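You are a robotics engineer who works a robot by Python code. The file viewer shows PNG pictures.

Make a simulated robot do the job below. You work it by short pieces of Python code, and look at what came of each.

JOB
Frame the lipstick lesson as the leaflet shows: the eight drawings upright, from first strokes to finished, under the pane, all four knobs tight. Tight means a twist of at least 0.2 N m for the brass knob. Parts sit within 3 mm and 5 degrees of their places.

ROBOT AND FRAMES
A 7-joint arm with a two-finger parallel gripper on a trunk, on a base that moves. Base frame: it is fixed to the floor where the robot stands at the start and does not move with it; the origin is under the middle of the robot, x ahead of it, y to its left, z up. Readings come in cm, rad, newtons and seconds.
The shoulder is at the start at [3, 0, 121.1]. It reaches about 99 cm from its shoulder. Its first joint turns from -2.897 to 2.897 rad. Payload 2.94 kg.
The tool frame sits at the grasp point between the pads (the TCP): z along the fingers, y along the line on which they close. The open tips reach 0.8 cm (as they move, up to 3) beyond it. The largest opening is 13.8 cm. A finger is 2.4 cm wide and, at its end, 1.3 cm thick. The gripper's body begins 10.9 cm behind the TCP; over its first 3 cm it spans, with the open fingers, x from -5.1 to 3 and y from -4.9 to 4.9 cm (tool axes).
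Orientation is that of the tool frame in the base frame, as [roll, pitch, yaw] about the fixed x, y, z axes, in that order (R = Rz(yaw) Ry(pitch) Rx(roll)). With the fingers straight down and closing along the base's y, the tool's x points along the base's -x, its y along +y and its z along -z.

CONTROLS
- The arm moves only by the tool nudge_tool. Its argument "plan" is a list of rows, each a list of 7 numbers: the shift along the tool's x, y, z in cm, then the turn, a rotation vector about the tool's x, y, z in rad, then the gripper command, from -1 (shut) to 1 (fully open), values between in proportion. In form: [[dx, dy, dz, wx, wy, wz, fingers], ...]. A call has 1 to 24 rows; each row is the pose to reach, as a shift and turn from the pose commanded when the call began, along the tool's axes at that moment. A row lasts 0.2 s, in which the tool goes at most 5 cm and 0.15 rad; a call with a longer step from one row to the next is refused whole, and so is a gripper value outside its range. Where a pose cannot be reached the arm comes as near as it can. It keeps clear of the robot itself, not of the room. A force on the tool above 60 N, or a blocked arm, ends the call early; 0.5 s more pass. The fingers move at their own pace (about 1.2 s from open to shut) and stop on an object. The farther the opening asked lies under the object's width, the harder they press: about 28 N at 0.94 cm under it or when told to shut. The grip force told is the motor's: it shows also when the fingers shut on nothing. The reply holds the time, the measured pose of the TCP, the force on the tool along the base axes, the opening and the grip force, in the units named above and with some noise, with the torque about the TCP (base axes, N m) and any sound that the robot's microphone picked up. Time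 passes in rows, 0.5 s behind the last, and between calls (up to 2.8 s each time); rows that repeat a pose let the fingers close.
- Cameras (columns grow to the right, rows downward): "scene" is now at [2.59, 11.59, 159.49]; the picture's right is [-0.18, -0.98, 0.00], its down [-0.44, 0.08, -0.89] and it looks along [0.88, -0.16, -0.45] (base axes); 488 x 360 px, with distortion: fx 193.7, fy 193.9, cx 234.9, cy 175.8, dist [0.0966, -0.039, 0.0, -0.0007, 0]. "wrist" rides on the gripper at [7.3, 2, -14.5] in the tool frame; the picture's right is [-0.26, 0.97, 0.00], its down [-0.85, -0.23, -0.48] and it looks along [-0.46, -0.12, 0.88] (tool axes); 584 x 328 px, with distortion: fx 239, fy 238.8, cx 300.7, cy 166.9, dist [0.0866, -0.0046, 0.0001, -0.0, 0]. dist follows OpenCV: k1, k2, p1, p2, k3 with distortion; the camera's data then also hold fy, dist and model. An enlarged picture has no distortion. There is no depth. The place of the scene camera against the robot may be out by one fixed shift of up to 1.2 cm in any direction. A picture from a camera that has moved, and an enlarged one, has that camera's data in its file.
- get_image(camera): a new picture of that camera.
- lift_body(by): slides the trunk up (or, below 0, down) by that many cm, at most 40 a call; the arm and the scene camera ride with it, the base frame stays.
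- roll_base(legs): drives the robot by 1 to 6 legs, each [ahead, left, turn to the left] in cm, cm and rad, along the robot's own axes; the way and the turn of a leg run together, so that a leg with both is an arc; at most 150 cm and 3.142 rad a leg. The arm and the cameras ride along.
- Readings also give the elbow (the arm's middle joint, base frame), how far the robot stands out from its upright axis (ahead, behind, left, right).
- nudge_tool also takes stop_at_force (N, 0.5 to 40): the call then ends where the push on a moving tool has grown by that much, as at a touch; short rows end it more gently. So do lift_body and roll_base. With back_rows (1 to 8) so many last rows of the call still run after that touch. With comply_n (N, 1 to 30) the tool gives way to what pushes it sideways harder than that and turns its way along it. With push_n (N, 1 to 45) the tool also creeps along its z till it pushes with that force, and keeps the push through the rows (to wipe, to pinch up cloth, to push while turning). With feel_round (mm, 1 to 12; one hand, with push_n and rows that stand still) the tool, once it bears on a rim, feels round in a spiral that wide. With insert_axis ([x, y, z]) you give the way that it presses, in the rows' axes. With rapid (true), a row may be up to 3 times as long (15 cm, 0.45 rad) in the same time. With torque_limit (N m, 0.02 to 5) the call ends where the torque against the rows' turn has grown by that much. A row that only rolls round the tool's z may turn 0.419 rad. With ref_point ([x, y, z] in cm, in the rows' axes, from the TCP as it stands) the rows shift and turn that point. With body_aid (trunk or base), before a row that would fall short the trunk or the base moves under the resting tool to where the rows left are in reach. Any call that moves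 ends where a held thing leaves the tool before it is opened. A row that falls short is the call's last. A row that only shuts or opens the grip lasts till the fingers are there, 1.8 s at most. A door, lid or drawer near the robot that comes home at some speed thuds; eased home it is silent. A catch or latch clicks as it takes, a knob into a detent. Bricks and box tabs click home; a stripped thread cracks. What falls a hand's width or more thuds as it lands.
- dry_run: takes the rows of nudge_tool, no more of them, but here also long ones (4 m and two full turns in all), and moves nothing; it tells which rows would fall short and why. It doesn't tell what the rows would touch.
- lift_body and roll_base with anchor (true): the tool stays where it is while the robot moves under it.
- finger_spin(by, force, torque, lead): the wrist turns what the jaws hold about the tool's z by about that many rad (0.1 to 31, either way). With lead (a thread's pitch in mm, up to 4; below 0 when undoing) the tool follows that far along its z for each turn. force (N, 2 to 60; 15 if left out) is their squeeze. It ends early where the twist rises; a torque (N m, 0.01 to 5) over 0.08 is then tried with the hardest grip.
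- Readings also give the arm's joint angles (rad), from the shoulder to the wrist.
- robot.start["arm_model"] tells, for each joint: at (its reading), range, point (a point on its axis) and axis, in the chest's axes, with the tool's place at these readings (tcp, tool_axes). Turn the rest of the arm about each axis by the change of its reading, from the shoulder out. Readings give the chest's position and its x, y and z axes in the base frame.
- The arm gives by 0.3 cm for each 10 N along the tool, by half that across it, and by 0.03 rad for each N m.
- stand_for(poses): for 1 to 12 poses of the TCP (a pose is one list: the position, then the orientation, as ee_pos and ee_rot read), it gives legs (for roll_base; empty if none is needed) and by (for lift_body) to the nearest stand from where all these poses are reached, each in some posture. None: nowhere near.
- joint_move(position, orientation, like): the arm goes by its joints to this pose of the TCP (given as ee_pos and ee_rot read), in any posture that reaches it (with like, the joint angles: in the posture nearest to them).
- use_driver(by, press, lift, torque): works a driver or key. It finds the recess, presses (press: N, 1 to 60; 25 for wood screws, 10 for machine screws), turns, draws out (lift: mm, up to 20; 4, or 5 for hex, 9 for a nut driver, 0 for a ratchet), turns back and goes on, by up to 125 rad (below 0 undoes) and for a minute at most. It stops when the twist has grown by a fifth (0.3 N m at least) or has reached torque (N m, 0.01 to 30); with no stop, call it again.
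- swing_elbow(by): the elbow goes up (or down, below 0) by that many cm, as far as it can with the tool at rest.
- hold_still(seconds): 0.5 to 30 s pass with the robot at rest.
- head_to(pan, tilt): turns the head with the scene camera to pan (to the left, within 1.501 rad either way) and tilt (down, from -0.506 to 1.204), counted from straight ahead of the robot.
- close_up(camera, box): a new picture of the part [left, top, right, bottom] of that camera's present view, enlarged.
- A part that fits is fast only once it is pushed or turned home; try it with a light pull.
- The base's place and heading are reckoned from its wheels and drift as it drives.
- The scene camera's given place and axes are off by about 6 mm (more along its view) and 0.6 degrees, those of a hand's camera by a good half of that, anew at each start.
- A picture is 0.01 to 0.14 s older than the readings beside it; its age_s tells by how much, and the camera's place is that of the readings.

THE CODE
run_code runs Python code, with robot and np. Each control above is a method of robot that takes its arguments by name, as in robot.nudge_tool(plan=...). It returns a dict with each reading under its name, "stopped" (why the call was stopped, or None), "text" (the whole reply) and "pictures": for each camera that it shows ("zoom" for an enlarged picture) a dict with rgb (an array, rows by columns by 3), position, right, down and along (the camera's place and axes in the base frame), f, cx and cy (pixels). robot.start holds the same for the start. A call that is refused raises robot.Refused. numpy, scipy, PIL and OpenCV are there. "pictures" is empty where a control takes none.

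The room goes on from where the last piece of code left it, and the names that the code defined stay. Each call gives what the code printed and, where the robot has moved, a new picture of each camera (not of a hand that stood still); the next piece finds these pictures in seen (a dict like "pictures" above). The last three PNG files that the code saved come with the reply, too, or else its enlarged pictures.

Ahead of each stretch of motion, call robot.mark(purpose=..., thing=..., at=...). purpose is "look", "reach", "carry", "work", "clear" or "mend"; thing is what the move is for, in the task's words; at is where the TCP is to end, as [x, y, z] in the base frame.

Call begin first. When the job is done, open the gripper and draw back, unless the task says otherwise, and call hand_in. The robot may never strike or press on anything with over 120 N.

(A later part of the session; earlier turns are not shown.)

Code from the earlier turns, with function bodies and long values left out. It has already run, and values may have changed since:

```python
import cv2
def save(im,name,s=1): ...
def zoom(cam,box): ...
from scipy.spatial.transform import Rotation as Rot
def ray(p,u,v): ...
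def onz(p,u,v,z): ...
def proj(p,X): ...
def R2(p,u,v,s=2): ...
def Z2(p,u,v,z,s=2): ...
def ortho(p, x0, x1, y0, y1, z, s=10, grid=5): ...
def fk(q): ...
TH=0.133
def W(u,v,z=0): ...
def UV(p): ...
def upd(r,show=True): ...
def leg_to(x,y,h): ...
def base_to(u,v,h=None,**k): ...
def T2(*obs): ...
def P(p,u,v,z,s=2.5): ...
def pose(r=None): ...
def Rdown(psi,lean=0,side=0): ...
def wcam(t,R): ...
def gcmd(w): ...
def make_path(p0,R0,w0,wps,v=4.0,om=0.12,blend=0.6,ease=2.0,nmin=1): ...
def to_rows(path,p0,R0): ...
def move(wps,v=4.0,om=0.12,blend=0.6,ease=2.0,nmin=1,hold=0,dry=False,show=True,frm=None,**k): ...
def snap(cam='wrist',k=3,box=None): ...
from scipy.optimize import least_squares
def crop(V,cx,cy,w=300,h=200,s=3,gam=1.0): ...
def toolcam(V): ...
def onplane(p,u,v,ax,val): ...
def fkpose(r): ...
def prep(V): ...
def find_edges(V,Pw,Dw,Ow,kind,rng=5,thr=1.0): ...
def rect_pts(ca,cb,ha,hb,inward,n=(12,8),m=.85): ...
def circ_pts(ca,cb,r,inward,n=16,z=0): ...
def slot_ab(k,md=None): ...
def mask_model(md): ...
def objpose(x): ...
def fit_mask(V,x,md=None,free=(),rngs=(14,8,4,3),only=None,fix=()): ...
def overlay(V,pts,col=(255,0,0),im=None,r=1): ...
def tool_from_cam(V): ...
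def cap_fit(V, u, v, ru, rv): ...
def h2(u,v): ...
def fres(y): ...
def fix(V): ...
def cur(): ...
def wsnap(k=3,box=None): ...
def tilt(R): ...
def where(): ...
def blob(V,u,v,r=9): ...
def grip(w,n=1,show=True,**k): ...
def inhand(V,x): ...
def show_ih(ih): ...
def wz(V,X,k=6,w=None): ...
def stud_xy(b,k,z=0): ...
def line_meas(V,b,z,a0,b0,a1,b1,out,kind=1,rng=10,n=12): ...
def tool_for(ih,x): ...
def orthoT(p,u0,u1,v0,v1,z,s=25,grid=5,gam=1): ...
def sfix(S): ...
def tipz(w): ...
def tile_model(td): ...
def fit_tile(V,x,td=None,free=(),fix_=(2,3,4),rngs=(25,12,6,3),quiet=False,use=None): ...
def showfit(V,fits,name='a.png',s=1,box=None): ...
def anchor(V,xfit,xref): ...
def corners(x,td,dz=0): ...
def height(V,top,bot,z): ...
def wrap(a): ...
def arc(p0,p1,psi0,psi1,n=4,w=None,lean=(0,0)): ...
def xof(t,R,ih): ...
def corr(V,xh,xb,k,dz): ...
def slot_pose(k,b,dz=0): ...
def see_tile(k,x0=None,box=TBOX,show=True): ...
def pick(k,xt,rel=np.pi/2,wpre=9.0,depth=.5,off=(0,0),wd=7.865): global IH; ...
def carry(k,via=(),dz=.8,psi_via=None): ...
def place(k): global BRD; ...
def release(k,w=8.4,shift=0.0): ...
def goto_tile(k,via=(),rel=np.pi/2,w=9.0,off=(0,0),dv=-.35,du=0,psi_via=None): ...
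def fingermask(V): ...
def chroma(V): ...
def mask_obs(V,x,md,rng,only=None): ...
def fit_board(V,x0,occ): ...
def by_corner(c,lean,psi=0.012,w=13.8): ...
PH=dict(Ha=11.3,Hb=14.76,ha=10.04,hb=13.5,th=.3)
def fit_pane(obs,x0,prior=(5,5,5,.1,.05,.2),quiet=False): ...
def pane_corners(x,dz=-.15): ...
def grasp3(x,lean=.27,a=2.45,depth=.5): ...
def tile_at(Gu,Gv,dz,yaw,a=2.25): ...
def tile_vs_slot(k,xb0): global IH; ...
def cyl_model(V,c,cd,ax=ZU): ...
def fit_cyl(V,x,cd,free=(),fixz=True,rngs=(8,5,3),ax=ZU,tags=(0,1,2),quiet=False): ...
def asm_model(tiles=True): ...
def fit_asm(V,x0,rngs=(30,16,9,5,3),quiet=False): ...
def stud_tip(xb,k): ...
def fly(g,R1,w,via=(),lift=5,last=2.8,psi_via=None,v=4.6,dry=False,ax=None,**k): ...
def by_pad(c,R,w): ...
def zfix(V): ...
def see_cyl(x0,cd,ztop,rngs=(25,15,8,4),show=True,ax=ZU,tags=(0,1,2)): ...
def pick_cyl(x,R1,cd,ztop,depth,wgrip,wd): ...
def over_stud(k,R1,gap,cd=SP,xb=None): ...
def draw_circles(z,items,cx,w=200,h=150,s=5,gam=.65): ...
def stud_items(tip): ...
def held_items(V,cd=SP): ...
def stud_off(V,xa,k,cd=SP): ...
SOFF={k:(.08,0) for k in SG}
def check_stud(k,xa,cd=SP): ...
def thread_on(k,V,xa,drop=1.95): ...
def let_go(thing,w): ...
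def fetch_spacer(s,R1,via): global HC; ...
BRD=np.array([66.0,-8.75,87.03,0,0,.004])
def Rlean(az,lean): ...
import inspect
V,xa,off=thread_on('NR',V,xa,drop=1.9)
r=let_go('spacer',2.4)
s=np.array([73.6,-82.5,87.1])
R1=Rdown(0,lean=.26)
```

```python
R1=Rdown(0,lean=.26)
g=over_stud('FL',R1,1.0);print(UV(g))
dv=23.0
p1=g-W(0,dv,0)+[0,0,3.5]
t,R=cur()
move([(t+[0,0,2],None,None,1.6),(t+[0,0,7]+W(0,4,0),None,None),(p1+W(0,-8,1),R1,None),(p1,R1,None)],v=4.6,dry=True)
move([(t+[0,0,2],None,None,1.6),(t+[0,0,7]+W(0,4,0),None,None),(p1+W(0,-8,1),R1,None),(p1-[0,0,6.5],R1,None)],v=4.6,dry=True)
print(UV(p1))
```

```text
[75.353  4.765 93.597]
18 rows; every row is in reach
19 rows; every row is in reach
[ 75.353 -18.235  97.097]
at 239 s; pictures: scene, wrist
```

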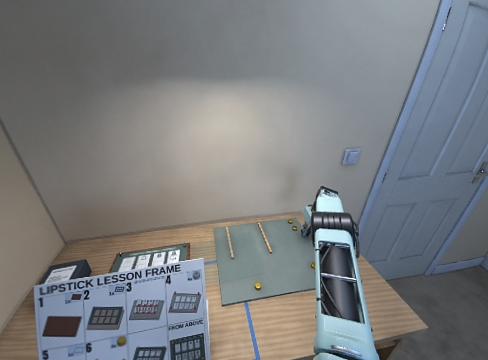

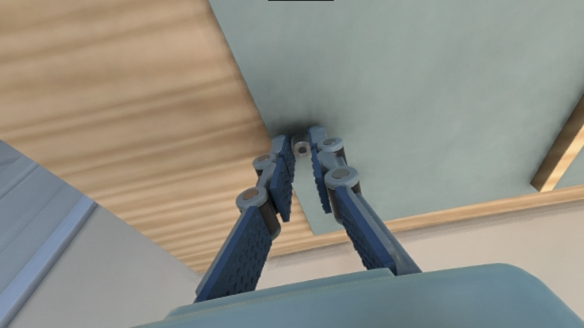

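```python
robot.mark(purpose='carry',thing='spacer',at=(g-[0,0,2.9]).tolist())
r=move([(t+[0,0,2],None,None,1.6),(t+[0,0,7]+W(0,4,0),None,None),(p1+W(0,-8,1),R1,None),(p1,R1,None)],v=4.6)
r=base_to(3.2,-47+dv)
V=wsnap();xa,f=fit_asm(V,BRD,rngs=(40,20,9,5,3));showfit(V,[f] if not isinstance(f,list) else f)
print(stud_off(V,xa,'FL'))
```

```text
t 243.5 stopped None pos [76.98, -8.04, 96.83] uvz [ 75.234 -18.177  96.83 ] rot [-3.138, 0.256, -3.007] F [0.1, -1.0, -0.5] T [-0.01, 0.01, 0.01] open 1.62 19.1 q [-0.581, 1.206, -0.424, 0.74, 0.328, 1.014, 0.325] base [9.73, -46.5, 0.138] chest [9.51, -46.38, 121.13]
   ["joints allow a turn about the tool's z of: [2.793, -3.665]"]
t 246.0 stopped None pos [73.86, 14.81, 96.82] uvz [75.172  4.885 96.82 ] rot [-3.138, 0.255, -3.013] F [0.2, 0.8, -0.8] T [0.0, 0.03, 0.02] open 1.62 18.8 q [-0.583, 1.204, -0.424, 0.74, 0.328, 1.014, 0.325] base [6.12, -22.96, 0.132] chest [5.92, -22.98, 121.17]
assembly [65.829 -8.313 87.013] [-0.0016, 0.0001, 0.0071] n 149 in 129 med 0.31
[-0.068 -0.226  4.238]
at 246 s; pictures: scene, wrist, a.png
```

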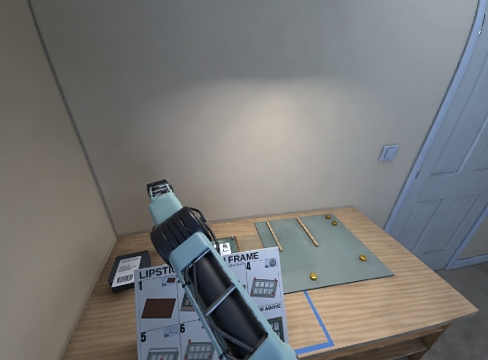

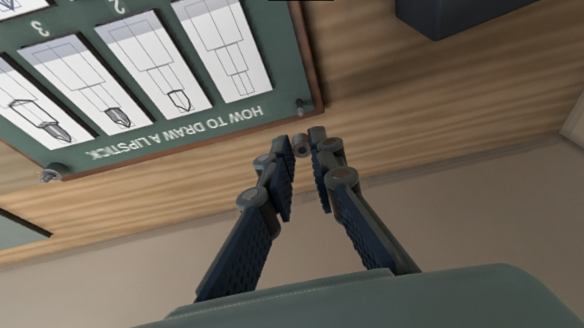

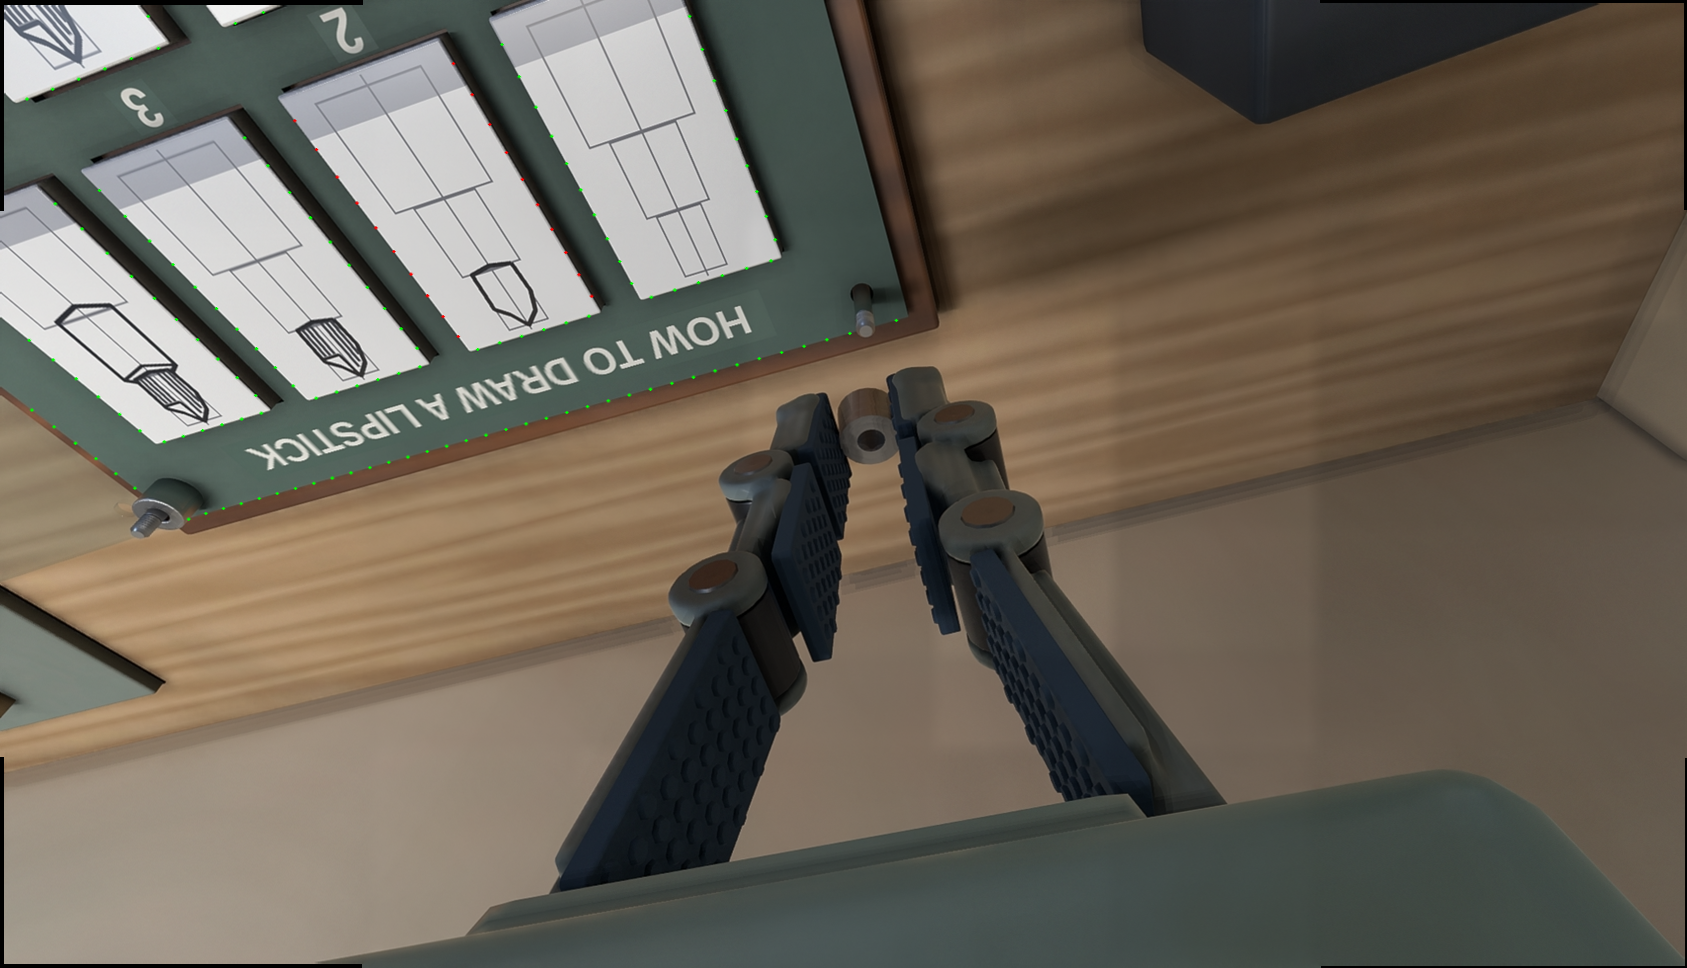

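```python
SOFF['FL']=(.08,-.03)
off=stud_off(V,xa,'FL');t,R=V['tool']
r=move([(t-W(off[0],off[1],off[2]-1.0),R1,None,1.2)],ease=1,stop_at_force=4)
V,xa,off=check_stud('FL',xa)
```

```text
t 248.0 stopped None pos [73.76, 15.1, 93.73] uvz [75.111  5.185 93.73 ] rot [3.139, 0.26, -3.008] F [0.1, 0.8, -0.1] T [0.01, 0.0, 0.01] open 1.62 19.2 q [-0.581, 1.248, -0.412, 0.749, 0.332, 0.955, 0.323] base [6.12, -23.01, 0.132] chest [6.0, -23.01, 121.24]
   ["joints allow a turn about the tool's z of: [2.793, -3.665]"]
assembly [65.718 -8.38  87.033] [0.0004, 0.0007, 0.0067] n 134 in 114 med 0.36
offset [-0.016 -0.055  1.083]
at 248 s; pictures: scene, wrist, a.png
```

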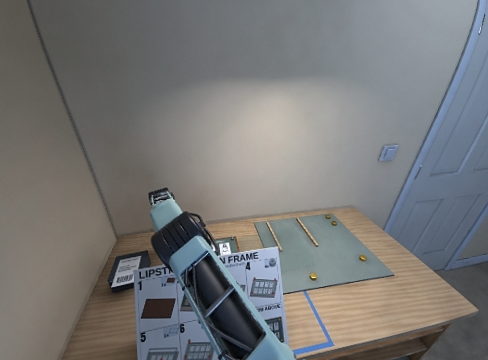

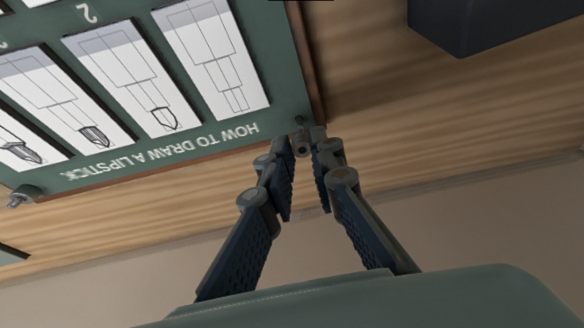

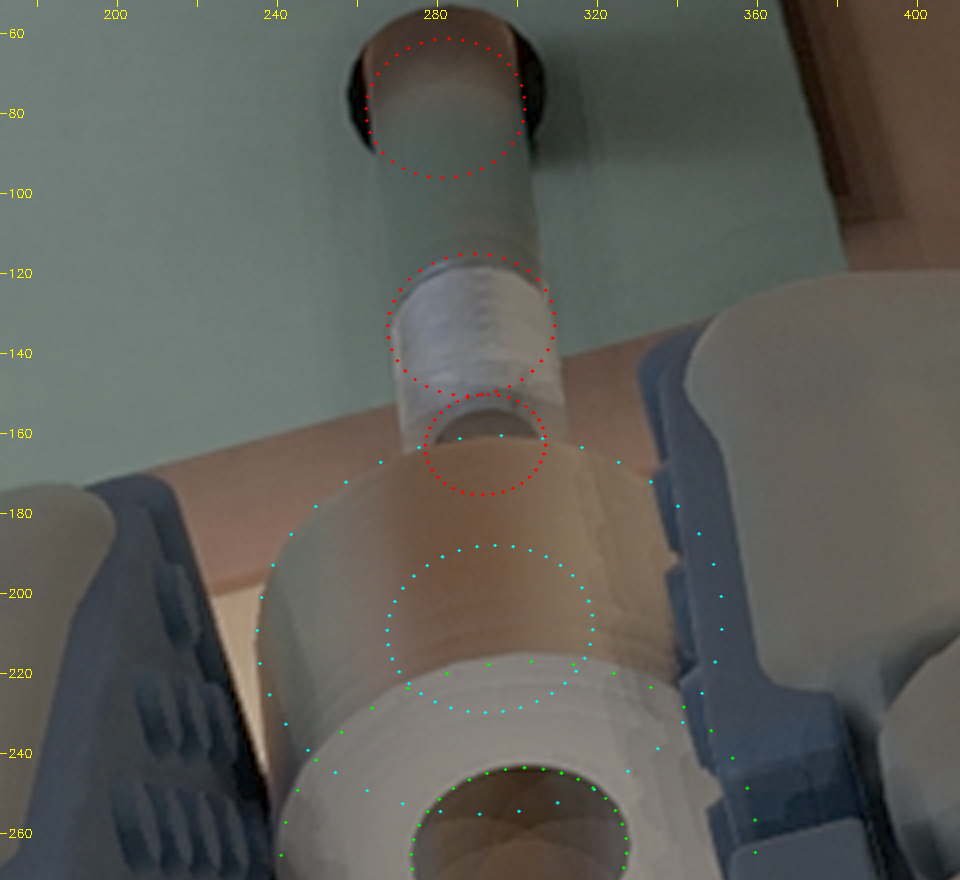

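```python
SOFF['FL']=(.13,-.025)
V,xa,off=thread_on('FL',V,xa,drop=1.9)
where()
```

```text
assembly [65.808 -8.318 86.945] [0.0004, 0.0006, 0.0058] n 126 in 109 med 0.4
offset [0.05 0.06 0.41]
t 250.9 stopped None pos [73.85, 14.99, 90.82] uvz [75.186  5.064 90.82 ] rot [3.137, 0.262, -3.008] F [-2.8, 0.0, 0.6] T [-0.02, 0.06, 0.0] open 1.62 16.2 q [-0.572, 1.299, -0.401, 0.73, 0.333, 0.92, 0.326] base [6.12, -23.01, 0.132] chest [5.96, -23.01, 121.24]
   ["joints allow a turn about the tool's z of: [2.793, -3.665]"]
assembly [65.895 -8.416 86.929] [0.0012, 0.0026, 0.0082] n 109 in 98 med 0.27
offset [ 0.014 -0.047 -1.857]
tool [75.265  5.072 90.629] psi,lean,side [-0.0001, 0.2599, 0.0017]
at 251 s; pictures: scene, wrist, a.png
```

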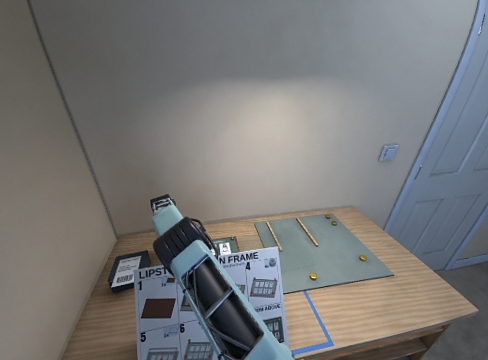

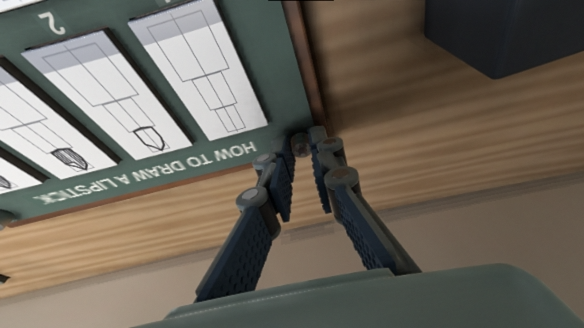

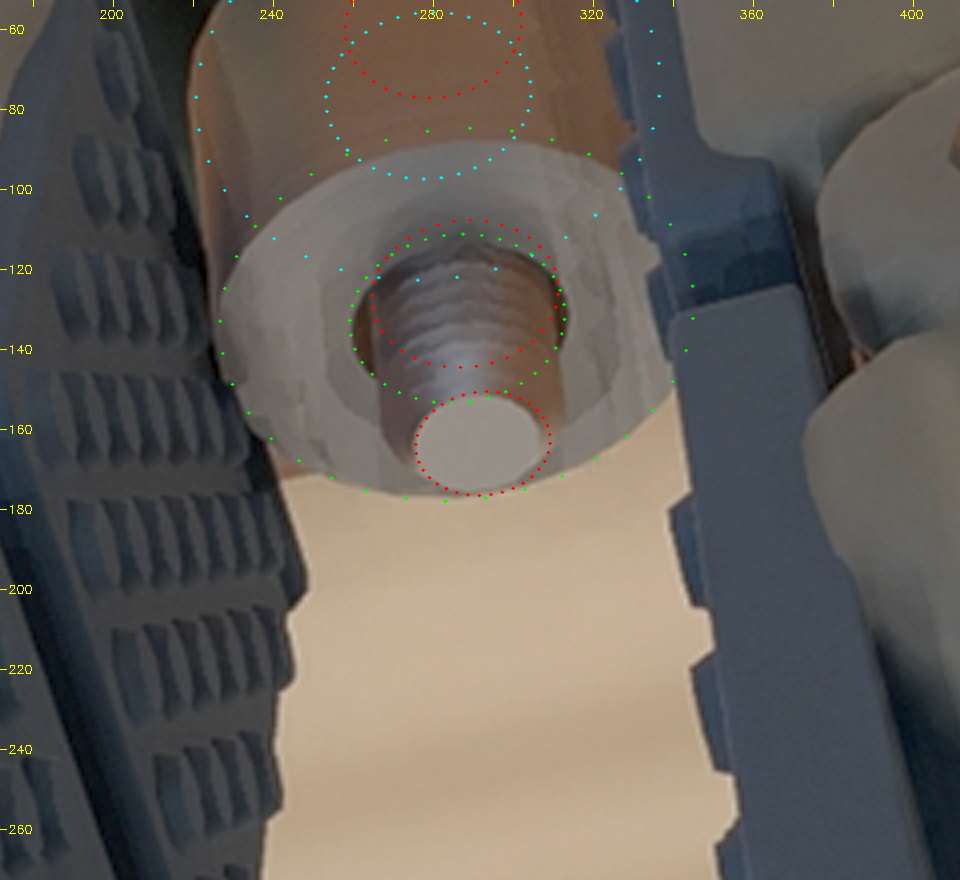

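```python
r=let_go('spacer',2.4)
am=robot.start['arm_model'];print(am)
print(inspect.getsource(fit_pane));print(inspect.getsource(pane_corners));print(PH);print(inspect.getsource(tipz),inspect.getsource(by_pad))
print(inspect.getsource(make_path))
```

```text
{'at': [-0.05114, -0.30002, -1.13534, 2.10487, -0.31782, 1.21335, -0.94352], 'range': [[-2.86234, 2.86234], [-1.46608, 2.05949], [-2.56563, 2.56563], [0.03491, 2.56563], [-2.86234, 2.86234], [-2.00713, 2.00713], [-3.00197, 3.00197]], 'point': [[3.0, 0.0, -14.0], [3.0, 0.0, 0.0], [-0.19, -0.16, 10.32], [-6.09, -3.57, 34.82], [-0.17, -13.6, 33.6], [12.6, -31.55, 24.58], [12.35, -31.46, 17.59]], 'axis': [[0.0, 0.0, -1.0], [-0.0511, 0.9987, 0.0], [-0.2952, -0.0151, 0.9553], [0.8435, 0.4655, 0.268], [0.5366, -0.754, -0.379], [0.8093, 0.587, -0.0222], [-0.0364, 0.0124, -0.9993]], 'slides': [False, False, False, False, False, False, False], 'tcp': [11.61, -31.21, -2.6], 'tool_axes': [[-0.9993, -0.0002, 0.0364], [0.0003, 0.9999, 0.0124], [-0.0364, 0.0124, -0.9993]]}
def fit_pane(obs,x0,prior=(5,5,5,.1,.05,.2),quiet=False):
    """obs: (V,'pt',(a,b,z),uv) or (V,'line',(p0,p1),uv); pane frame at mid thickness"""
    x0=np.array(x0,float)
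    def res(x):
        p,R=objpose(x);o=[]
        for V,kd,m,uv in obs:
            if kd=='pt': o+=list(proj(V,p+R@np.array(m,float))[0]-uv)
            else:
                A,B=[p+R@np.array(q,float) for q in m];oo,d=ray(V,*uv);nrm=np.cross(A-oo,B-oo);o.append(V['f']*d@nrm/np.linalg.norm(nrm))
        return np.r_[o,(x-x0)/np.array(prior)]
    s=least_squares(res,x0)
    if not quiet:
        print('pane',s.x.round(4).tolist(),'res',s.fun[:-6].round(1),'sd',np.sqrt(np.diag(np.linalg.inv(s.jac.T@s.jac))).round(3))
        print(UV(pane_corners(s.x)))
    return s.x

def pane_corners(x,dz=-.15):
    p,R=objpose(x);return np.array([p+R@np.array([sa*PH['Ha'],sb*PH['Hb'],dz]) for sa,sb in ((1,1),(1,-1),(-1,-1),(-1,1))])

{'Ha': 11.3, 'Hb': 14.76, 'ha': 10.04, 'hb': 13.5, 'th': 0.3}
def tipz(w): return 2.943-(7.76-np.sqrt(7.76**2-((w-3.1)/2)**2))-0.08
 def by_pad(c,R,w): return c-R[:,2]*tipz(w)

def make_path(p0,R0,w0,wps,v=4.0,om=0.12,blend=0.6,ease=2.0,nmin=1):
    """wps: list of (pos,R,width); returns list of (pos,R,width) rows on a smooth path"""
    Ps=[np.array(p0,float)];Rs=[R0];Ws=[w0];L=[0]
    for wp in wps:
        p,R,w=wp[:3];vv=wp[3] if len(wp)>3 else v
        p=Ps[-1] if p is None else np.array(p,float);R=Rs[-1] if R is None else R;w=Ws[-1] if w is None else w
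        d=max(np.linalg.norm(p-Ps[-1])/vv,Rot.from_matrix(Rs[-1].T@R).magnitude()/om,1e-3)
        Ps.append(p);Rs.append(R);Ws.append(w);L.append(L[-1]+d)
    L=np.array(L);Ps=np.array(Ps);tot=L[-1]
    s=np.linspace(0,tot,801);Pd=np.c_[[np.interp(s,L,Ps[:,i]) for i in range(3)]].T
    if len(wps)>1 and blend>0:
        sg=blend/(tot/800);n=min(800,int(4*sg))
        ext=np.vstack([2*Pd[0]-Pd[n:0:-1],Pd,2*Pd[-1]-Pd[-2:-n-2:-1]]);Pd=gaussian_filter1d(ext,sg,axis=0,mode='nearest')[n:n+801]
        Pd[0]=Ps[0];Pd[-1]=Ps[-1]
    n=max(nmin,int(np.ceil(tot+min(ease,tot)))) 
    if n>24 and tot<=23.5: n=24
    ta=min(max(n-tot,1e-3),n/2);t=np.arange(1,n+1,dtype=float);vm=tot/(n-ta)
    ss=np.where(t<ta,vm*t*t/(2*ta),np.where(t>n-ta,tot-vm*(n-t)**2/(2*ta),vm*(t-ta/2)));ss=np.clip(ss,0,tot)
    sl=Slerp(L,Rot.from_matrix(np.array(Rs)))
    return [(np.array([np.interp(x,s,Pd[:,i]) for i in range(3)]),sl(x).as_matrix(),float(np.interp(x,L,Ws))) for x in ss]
at 252 s; pictures: scene, wrist
```

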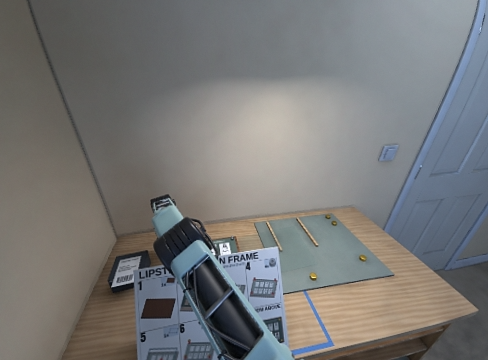

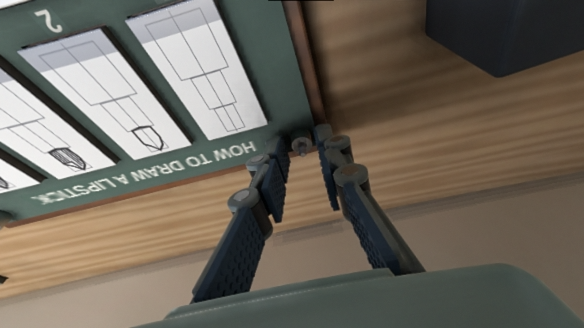

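```python
AM=robot.start['arm_model']
def fk(q,chest=None):
    pts=[np.array(p,float) for p in AM['point']];axs=[np.array(a,float)/np.linalg.norm(a) for a in AM['axis']]
    tcp=np.array(AM['tcp'],float);Rt=np.array(AM['tool_axes'],float).T
    Rc=np.eye(3);pc=np.zeros(3);P=[];A=[]
    for i in range(7):
        P.append(Rc@pts[i]+pc);A.append(Rc@axs[i])
        Ri=Rot.from_rotvec(axs[i]*(q[i]-AM['at'][i])).as_matrix()
        pc=pc+Rc@(pts[i]-Ri@pts[i]);Rc=Rc@Ri
    return Rc@tcp+pc,Rc@Rt,np.array(P),np.array(A)
t,Rr,P,A=fk(r['joint angles']);C=np.array(r['chest axes']).T;c0=np.array(r['chest position'])
print(C@t+c0,r['ee_pos'],C@P[3]+c0,r['elbow']);print(C@Rr-cur()[1])
QR=np.array(AM['range'])
def ik(p,R,q0,bu,bv,cz,w=.3):
    c=W(bu-.15,bv,cz);Cc=Rot.from_rotvec([0,0,TH]).as_matrix()
    def res(q):
        t,Rr,_,_=fk(q);return np.r_[Cc@t+c-p,30*Rot.from_matrix(R.T@Cc@Rr).as_rotvec(),w*(q-q0)]
    s=least_squares(res,np.clip(q0,QR[:,0]+.011,QR[:,1]-.011),bounds=(QR[:,0]+.01,QR[:,1]-.01));t,Rr,P,_=fk(s.x)
    return s.x,np.linalg.norm(s.fun[:6]),UV((Cc@P.T).T+c)
np.set_printoptions(precision=3,suppress=True,linewidth=170)
q0=np.array(r['joint angles'])
for bv in (-55,-65,-75):
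  for cz in (121,112):
    q=q0.copy();print('base',bv,cz)
    for nm,p,R in [('mid',W(66,-55,97),Rdown(0,side=.7)),('pick',W(63.5,-55.4,89.5),Rdown(0,side=np.pi/2-.28)),('place',W(62.3,-23.5,91),Rdown(0,side=np.pi/2-.1))]:
        q,e,P=ik(p,R,q,3.2,bv,cz,w=.1);print(' ',nm,q,round(e,2),'elbow',P[3],'wrist',P[5])
```

```text
[74.012 15.036 90.738] [73.86, 15.05, 90.67] [ 37.029  -0.732 127.763] [36.93, -0.9, 127.56]
[[ 0.001 -0.002  0.001]
 [-0.002 -0.     0.001]
 [-0.001  0.001  0.   ]]
base -55 121
  mid [ 0.26   1.033 -0.044  1.196  0.749  1.254 -0.655] 0.0 elbow [ 37.593 -63.542 136.489] wrist [ 66.002 -72.525 117.802]
  pick [ 0.499  1.526  0.155  0.835  0.918  1.603 -0.833] 0.0 elbow [ 38.016 -71.817 119.219] wrist [ 63.5   -81.541  97.014]
  place [ 0.176  1.491  0.423  1.188  1.186  1.184 -1.001] 0.0 elbow [ 41.876 -59.929 120.771] wrist [ 62.3   -50.565  93.713]
base -55 112
  mid [ 0.222  0.897 -0.113  1.185  0.766  1.388 -0.577] 0.0 elbow [ 35.487 -62.034 131.794] wrist [ 66.002 -72.526 117.801]
  pick [ 0.481  1.294  0.096  1.039  0.99   1.632 -0.823] 0.0 elbow [ 37.731 -71.152 118.578] wrist [ 63.5   -81.542  97.014]
  place [ 0.15   1.248  0.352  1.37   1.307  1.222 -0.977] 0.0 elbow [ 40.995 -59.068 120.374] wrist [ 62.3   -50.565  93.713]
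base -65 121
  mid [ 0.124  0.979 -0.001  1.309  0.794  1.113 -0.585] 0.0 elbow [ 37.6   -68.934 138.232] wrist [ 66.003 -72.526 117.801]
  pick [ 0.397  1.432  0.214  1.08   0.98   1.403 -0.901] 0.0 elbow [ 39.645 -78.283 122.654] wrist [ 63.5   -81.541  97.015]
  place [ 0.021  1.538  0.493  1.097  1.25   1.064 -0.975] 0.0 elbow [ 42.156 -64.132 119.153] wrist [ 62.3   -50.565  93.713]
base -65 112
  mid [ 0.072  0.838 -0.089  1.298  0.81   1.252 -0.499] 0.0 elbow [ 34.985 -67.377 133.562] wrist [ 66.003 -72.526 117.801]
  pick [ 0.36   1.207  0.134  1.247  1.073  1.459 -0.877] 0.0 elbow [ 38.832 -76.841 121.64 ] wrist [ 63.5   -81.542  97.014]
  place [-0.006  1.289  0.402  1.288  1.396  1.1   -0.96 ] 0.0 elbow [ 41.501 -63.453 118.977] wrist [ 62.3   -50.565  93.713]
base -75 121
  mid [-0.009  0.97   0.053  1.33   0.815  0.993 -0.476] 0.0 elbow [ 37.67  -74.535 138.543] wrist [ 66.003 -72.526 117.801]
  pick [ 0.292  1.403  0.3    1.192  1.04   1.228 -0.921] 0.0 elbow [ 40.863 -84.389 123.782] wrist [ 63.5   -81.542  97.015]
  place [-0.165  1.624  0.554  0.883  1.266  0.97  -0.882] 0.0 elbow [ 41.065 -67.355 116.166] wrist [ 62.3   -50.565  93.713]
base -75 112
  mid [-0.068  0.825 -0.044  1.32   0.83   1.132 -0.383] 0.0 elbow [ 34.753 -73.197 133.925] wrist [ 66.003 -72.526 117.801]
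  pick [ 0.243  1.172  0.204  1.349  1.154  1.296 -0.892] 0.0 elbow [ 39.689 -82.611 122.877] wrist [ 63.5   -81.542  97.014]
  place [-0.171  1.369  0.453  1.107  1.433  0.983 -0.889] 0.0 elbow [ 41.161 -67.426 116.204] wrist [ 62.3   -50.565  93.713]
at 252 s; pictures: none, as the robot has not moved
```

```python
t,R=cur()
robot.mark(purpose='reach',thing='pane',at=W(63.5,-55.4,89.5).tolist())
Rm=Rdown(0,lean=.1,side=.4)
wp=[(t+[0,0,2.5],None,None,1.6),(t+W(-.5,-2,7),None,None),(W(67,-25,99),Rm,2.4)]
r=move(wp,v=4.6,om=.14)
r=base_to(3.2,-55)
V=wsnap()
xp=np.array([67.25,-40.64,87.15,-0.099,0,-0.007])
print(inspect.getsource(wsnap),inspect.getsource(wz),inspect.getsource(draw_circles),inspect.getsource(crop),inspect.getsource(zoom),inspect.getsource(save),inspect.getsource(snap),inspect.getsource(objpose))
print(V['rgb'].shape,proj(V,pane_corners(xp)))
save(V['rgb'],'a.png')
```

```text
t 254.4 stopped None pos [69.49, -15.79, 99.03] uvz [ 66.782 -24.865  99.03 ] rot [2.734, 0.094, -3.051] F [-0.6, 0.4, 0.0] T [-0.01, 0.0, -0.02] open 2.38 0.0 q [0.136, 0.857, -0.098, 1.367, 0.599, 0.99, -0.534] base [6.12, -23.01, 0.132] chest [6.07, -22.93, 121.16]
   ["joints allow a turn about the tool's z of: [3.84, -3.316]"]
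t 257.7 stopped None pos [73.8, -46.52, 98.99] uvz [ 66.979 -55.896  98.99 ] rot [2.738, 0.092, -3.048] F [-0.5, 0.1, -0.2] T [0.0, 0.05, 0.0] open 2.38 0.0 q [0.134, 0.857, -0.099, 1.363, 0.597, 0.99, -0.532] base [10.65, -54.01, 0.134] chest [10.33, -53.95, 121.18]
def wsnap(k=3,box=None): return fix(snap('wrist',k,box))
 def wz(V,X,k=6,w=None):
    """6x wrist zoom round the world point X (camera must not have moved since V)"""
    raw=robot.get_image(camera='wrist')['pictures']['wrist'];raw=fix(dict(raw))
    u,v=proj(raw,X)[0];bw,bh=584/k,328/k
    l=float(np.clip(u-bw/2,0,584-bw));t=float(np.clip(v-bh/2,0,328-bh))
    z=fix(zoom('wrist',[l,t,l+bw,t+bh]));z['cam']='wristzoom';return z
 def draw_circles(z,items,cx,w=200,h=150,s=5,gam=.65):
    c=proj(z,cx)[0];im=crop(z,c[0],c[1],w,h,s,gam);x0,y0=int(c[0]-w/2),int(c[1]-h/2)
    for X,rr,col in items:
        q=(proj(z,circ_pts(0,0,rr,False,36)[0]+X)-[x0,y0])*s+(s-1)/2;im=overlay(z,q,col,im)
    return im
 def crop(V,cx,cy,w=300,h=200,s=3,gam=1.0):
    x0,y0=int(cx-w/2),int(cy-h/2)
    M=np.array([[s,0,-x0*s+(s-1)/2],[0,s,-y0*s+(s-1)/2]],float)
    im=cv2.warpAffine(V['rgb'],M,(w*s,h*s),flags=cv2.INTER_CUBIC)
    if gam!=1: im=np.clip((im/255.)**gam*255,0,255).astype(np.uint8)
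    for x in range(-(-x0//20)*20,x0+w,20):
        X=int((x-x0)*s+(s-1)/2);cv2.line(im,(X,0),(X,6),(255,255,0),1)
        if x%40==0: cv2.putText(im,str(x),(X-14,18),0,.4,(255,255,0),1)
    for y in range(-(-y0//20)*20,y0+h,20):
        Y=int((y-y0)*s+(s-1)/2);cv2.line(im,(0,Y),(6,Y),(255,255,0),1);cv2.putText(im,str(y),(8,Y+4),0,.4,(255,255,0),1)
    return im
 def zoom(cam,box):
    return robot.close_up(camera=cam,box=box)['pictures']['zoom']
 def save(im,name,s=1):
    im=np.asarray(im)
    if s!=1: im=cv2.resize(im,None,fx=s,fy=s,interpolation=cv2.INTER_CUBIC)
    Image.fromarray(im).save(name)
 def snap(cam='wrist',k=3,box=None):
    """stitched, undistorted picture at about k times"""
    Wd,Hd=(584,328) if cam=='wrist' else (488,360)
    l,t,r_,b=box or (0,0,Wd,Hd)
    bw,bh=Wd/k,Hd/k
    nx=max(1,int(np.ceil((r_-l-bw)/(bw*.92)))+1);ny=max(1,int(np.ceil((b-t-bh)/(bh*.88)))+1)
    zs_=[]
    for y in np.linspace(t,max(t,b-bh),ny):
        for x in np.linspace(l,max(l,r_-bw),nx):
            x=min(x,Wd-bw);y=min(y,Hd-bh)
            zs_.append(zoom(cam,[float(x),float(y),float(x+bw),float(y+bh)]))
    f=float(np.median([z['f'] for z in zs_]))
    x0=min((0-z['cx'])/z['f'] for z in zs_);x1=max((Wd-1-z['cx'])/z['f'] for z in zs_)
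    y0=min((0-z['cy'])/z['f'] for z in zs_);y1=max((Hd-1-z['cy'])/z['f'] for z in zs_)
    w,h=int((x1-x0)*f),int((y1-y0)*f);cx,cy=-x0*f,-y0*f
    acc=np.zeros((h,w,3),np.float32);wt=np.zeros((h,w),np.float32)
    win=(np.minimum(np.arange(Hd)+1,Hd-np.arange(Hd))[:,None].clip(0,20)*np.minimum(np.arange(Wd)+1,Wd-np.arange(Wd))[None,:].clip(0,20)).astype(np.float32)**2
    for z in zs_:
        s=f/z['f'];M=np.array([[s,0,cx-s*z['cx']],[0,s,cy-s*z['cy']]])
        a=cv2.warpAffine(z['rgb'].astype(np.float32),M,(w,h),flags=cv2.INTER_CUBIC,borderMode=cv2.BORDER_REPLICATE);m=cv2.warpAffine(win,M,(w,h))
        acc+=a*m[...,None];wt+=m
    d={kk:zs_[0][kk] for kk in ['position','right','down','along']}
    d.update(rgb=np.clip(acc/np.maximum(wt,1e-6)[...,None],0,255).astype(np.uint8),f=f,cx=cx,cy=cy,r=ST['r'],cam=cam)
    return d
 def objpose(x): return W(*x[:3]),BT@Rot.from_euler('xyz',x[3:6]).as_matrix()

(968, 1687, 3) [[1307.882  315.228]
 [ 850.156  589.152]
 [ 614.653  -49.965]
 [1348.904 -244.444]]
at 258 s; pictures: scene, wrist, a.png
```

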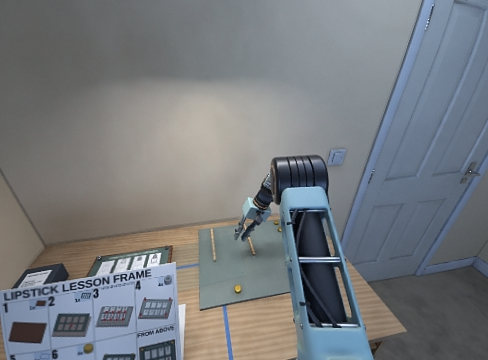

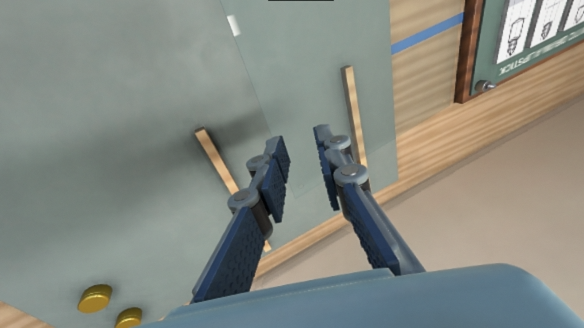

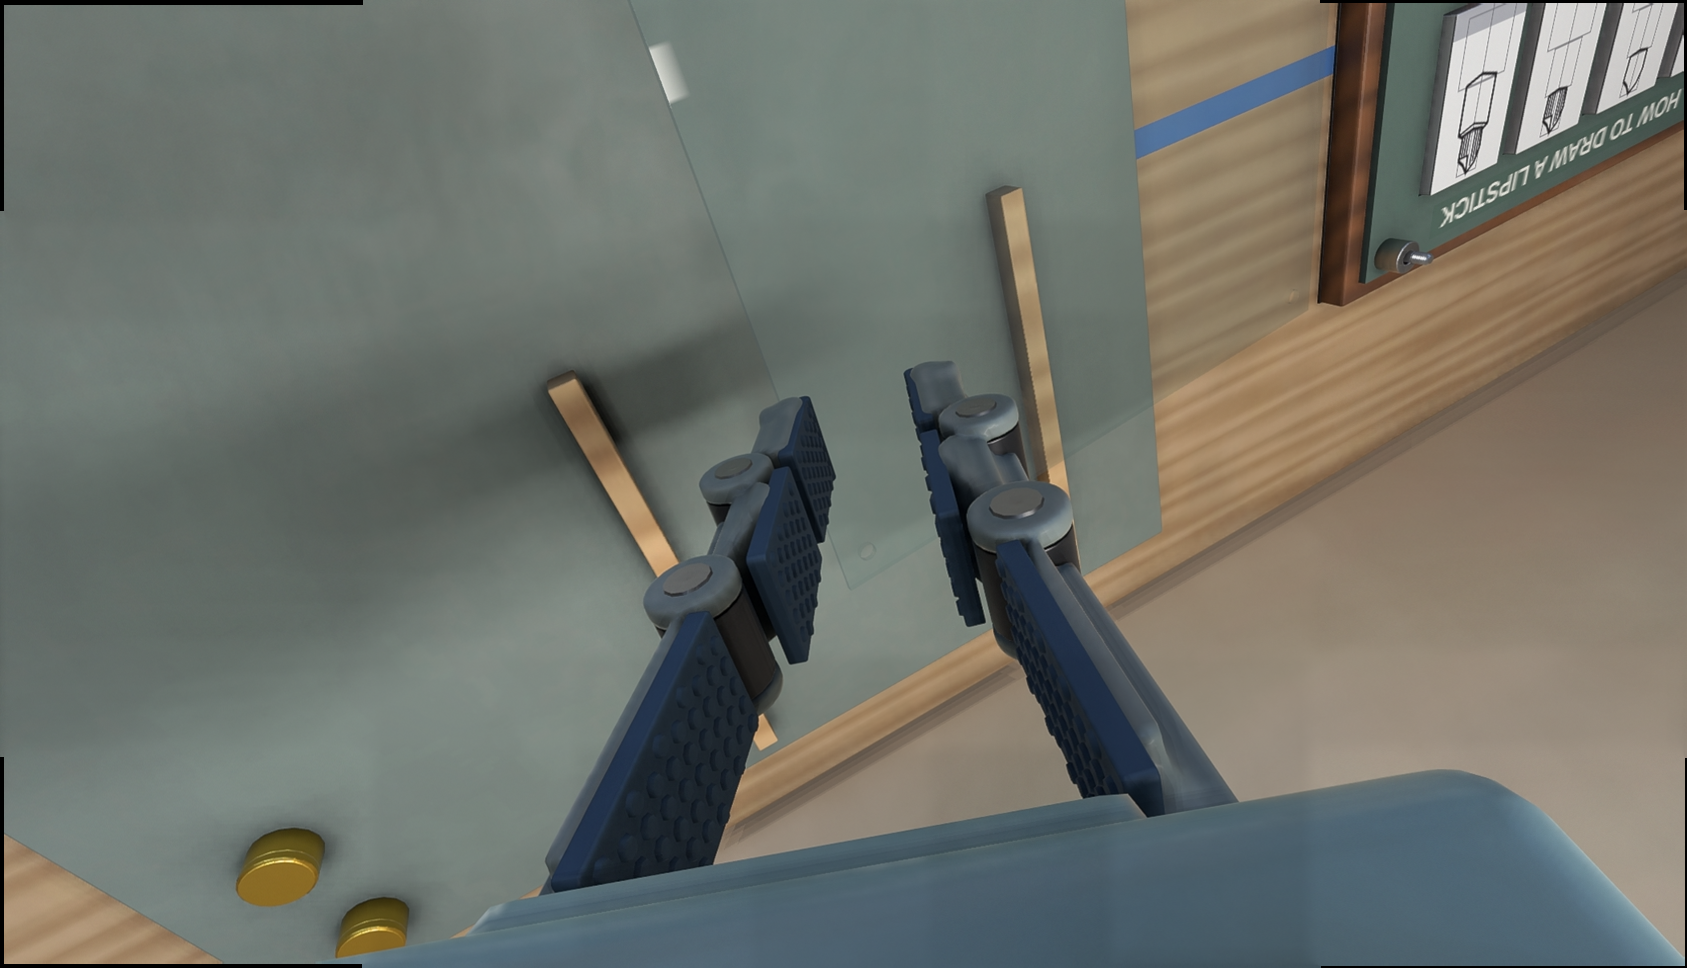

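```python
VP0=V
def enh(im,sg=25,g=4):
    a=im.astype(np.float32);b=cv2.GaussianBlur(a,(0,0),sg);return np.clip((a-b)*g+b*.3+100,0,255).astype(np.uint8)
def encrop(V,cx,cy,w=120,h=90,s=5,g=5,sg=10):
    V2=dict(V);V2['rgb']=enh(V['rgb'],sg,g);return crop(V2,cx,cy,w,h,s)
p,Rp=objpose(xp)
zs=[wz(V,p+Rp@np.array([10.04,sb*13.5,.15])) for sb in (-1,1)]
ims=[]
for z,sb in zip(zs,(-1,1)):
    c=proj(z,p+Rp@np.array([10.04,sb*13.5,.15]))[0];print(c,proj(z,pane_corners(xp,.15))[1 if sb<0 else 0],proj(z,pane_corners(xp,-.15))[1 if sb<0 else 0]);ims.append(encrop(z,c[0],c[1]+15,160,140,5))
save(np.hstack(ims),'a.png')
save(crop(V,665,75,200,150,4),'b.png')
print(UV(onz(V,550,382,87.1)),UV(onz(V,575,371,87.1)),UV(onz(V,1001,194,87.1)),UV(onz(V,1022,187,87.1)),UV(onz(V,665,72,88.7)))
```

```text
[291.829 163.805] [257.907 236.668] [251.386 229.981]
[298.271 164.783] [325.855 190.125] [315.331 188.104]
[ 65.887 -62.073  87.1  ] [ 65.866 -61.21   87.1  ] [ 65.823 -44.427  87.1  ] [ 65.881 -43.484  87.1  ] [ 58.719 -55.184  88.7  ]
at 258 s; pictures: a.png, b.png
```

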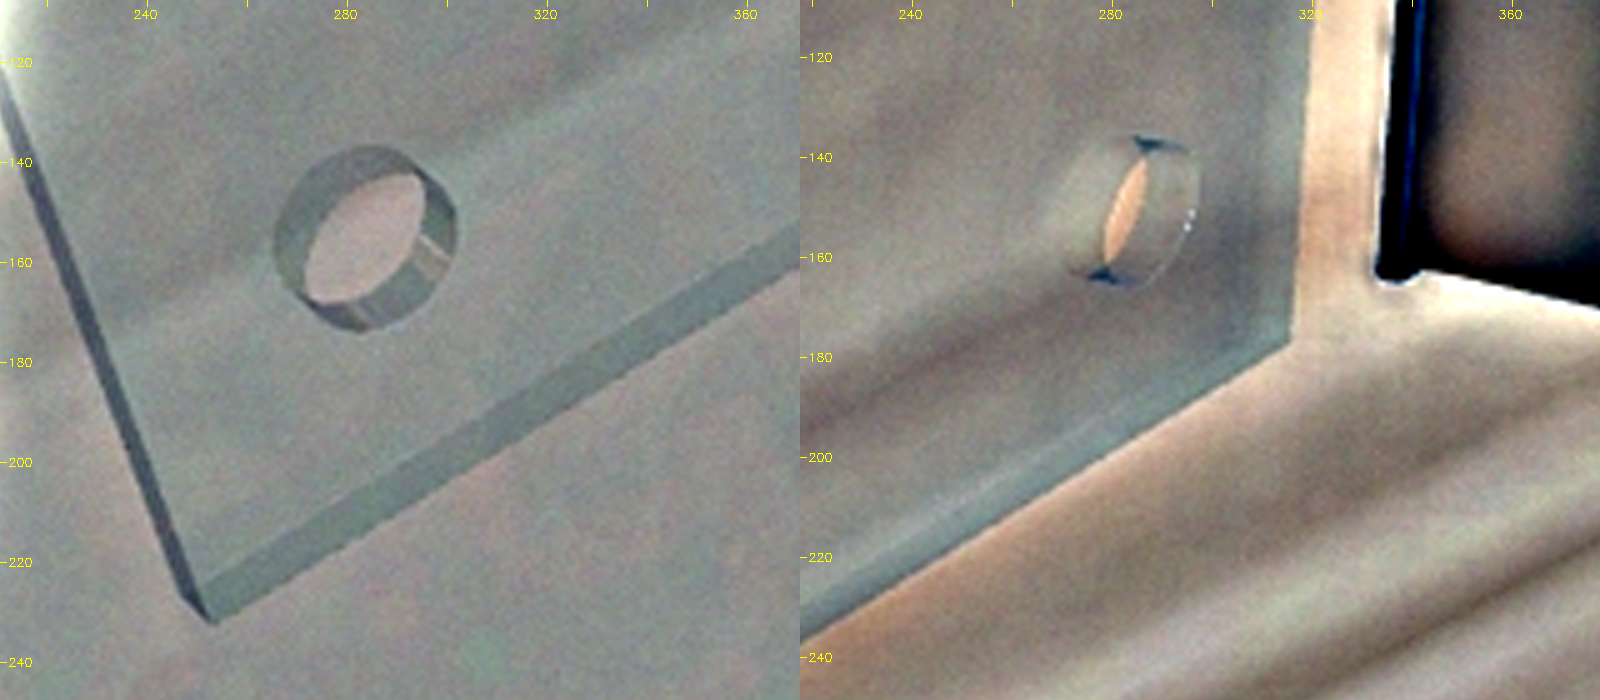

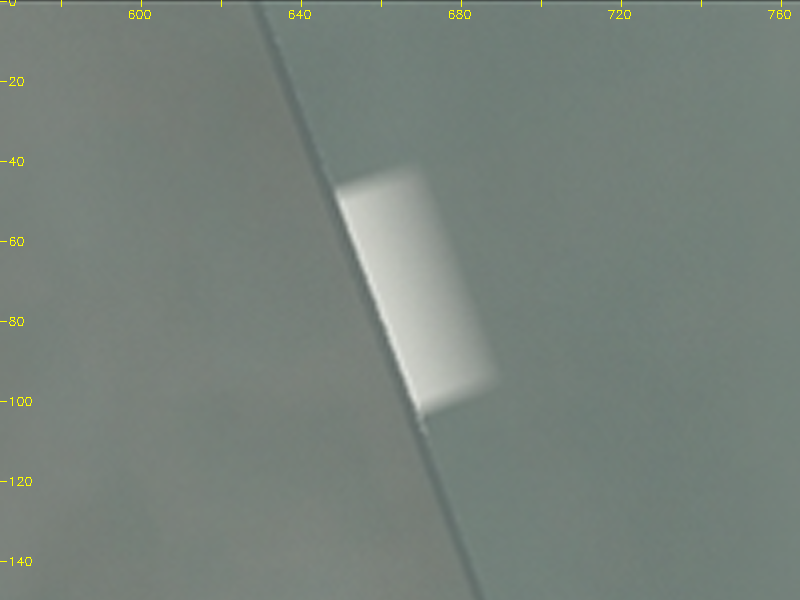

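```python
aP=np.radians(15);RP=Rdown(0,side=np.pi/2-aP);w0=2.4
E=W(63.8,-55.4,88.45)
def pinch_pose(E,ins,gap=.22,w=w0,R=RP): return E+R[:,1]*(w/2-gap)+R[:,2]*(ins-tipz(w))
g0=pinch_pose(E,-1.2);print(UV(g0),UV(pinch_pose(E,2.9)))
wp=[(g0+[0,0,3]-RP[:,2]*1.5,Rdown(0,side=np.pi/2-aP-.12),None),(g0,RP,w0,1.5)]
rr=move(wp,v=4,om=.13,dry=True)
if 'every row' in rr['text']:
    r=move(wp,v=4,om=.13,stop_at_force=None) if False else move(wp,v=4,om=.13)
    V=wsnap();save(V['rgb'],'a.png');print(r['elbow'],proj(V,pane_corners(xp)))
```

```text
[ 63.8   -59.063  90.446] [ 63.8   -55.103  89.385]
11 rows; every row is in reach
t 260.4 stopped None pos [70.98, -49.98, 90.48] uvz [ 63.725 -58.951  90.48 ] rot [1.829, 0.001, -3.005] F [0.0, 0.0, -0.5] T [0.03, 0.03, 0.02] open 2.38 0.1 q [0.555, 1.606, 0.215, 0.653, 0.848, 1.702, -0.752] base [10.66, -54.03, 0.134] chest [10.29, -54.12, 121.22]
   ["joints allow a turn about the tool's z of: [3.84, -2.443]"]
[46.49, -67.74, 116.64] [[976.14  430.279]
 [951.72  774.783]
 [740.784  94.943]
 [898.432  76.779]]
at 260 s; pictures: scene, wrist, a.png
```

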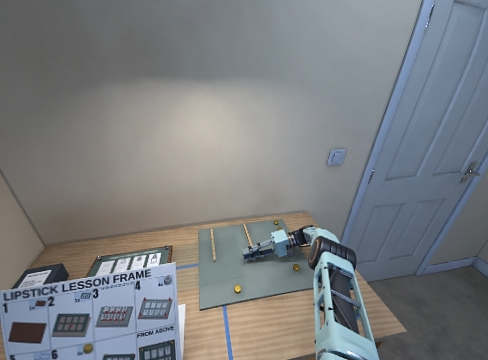

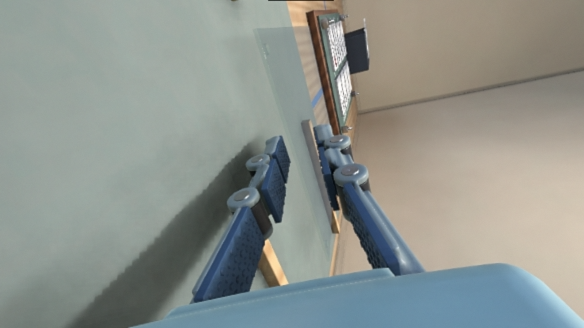

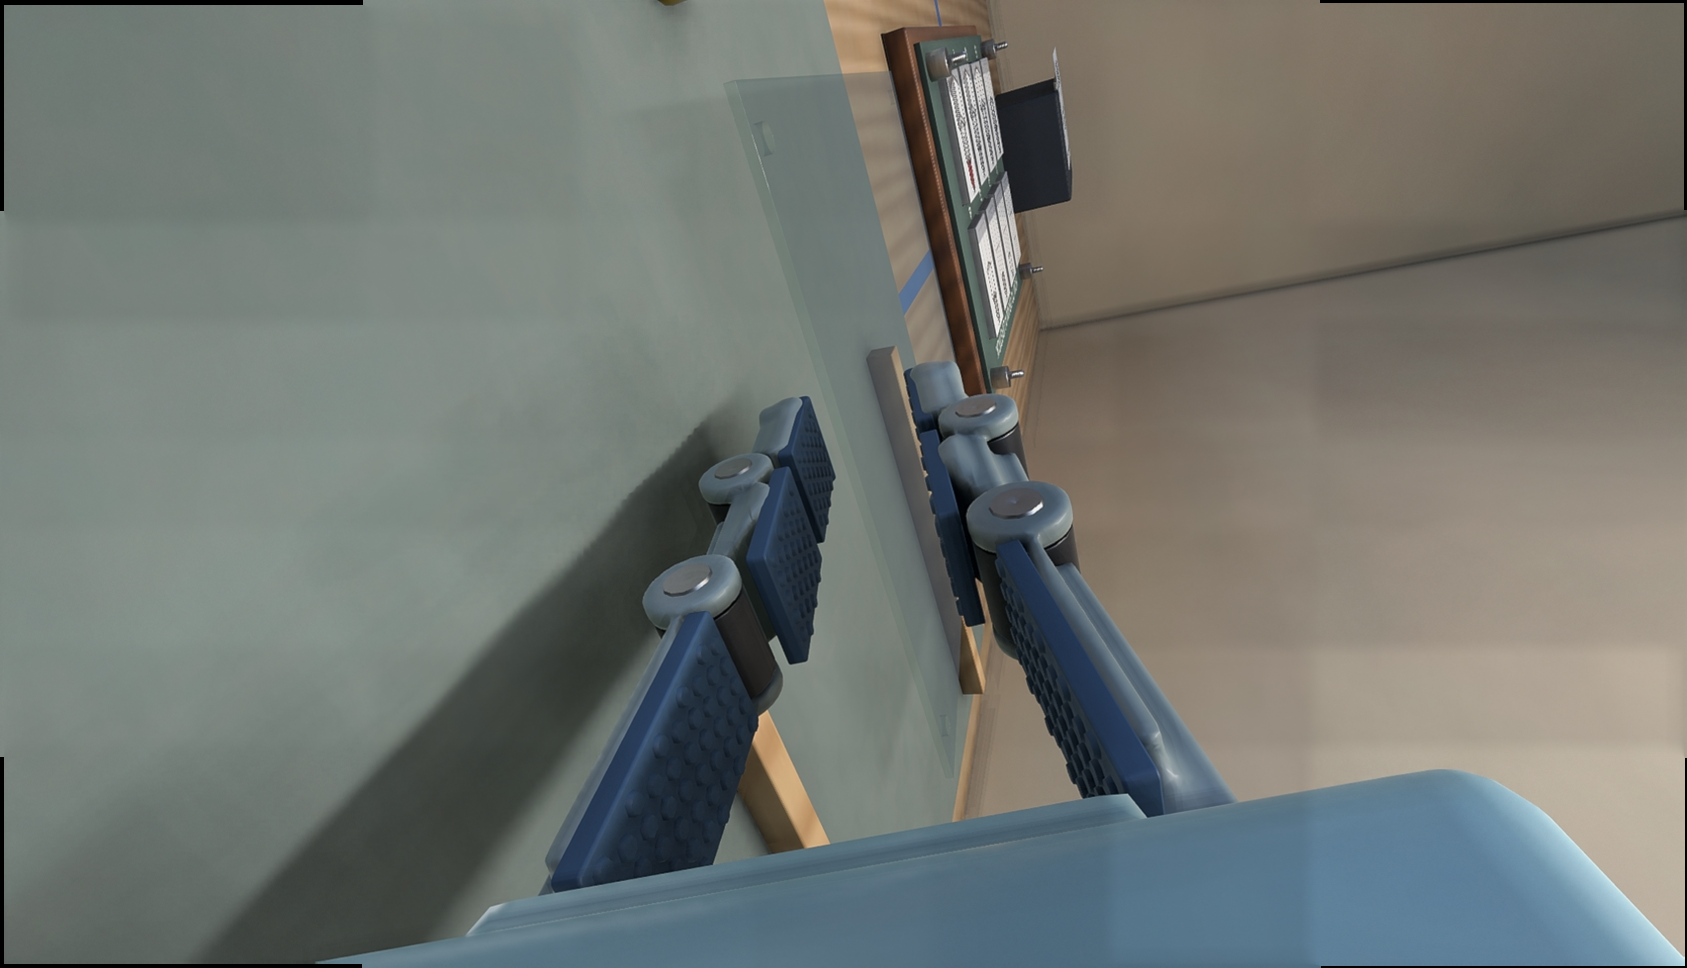

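```python
VP1=V
def pt_of(V,u,v,d=20):
    o,dd=ray(V,u,v);return o+dd*d
zN=wz(V,pt_of(V,745,110));zF=wz(V,pt_of(V,945,745));zM=wz(V,pt_of(V,825,430))
ims=[]
for z,(u,v) in ((zN,(745,120)),(zF,(945,745)),(zM,(830,440))):
    c=proj(z,pt_of(V,u,v))[0];ims.append(encrop(z,c[0],c[1],140,220,4,g=4,sg=14))
save(np.hstack(ims),'a.png')
t,R=V['tool']
# overlay the model pads
pp=[t+R@np.array([x,s*1.19,zz]) for s in (-1,1) for x in (-1.2,1.2) for zz in (tipz(2.4),tipz(2.4)-3.5)]
im=overlay(V,proj(V,np.array(pp)),(255,0,0),V['rgb'].copy());save(im[300:720,650:1100],'b.png',2.2)
```

```text
at 260 s; pictures: a.png, b.png
```

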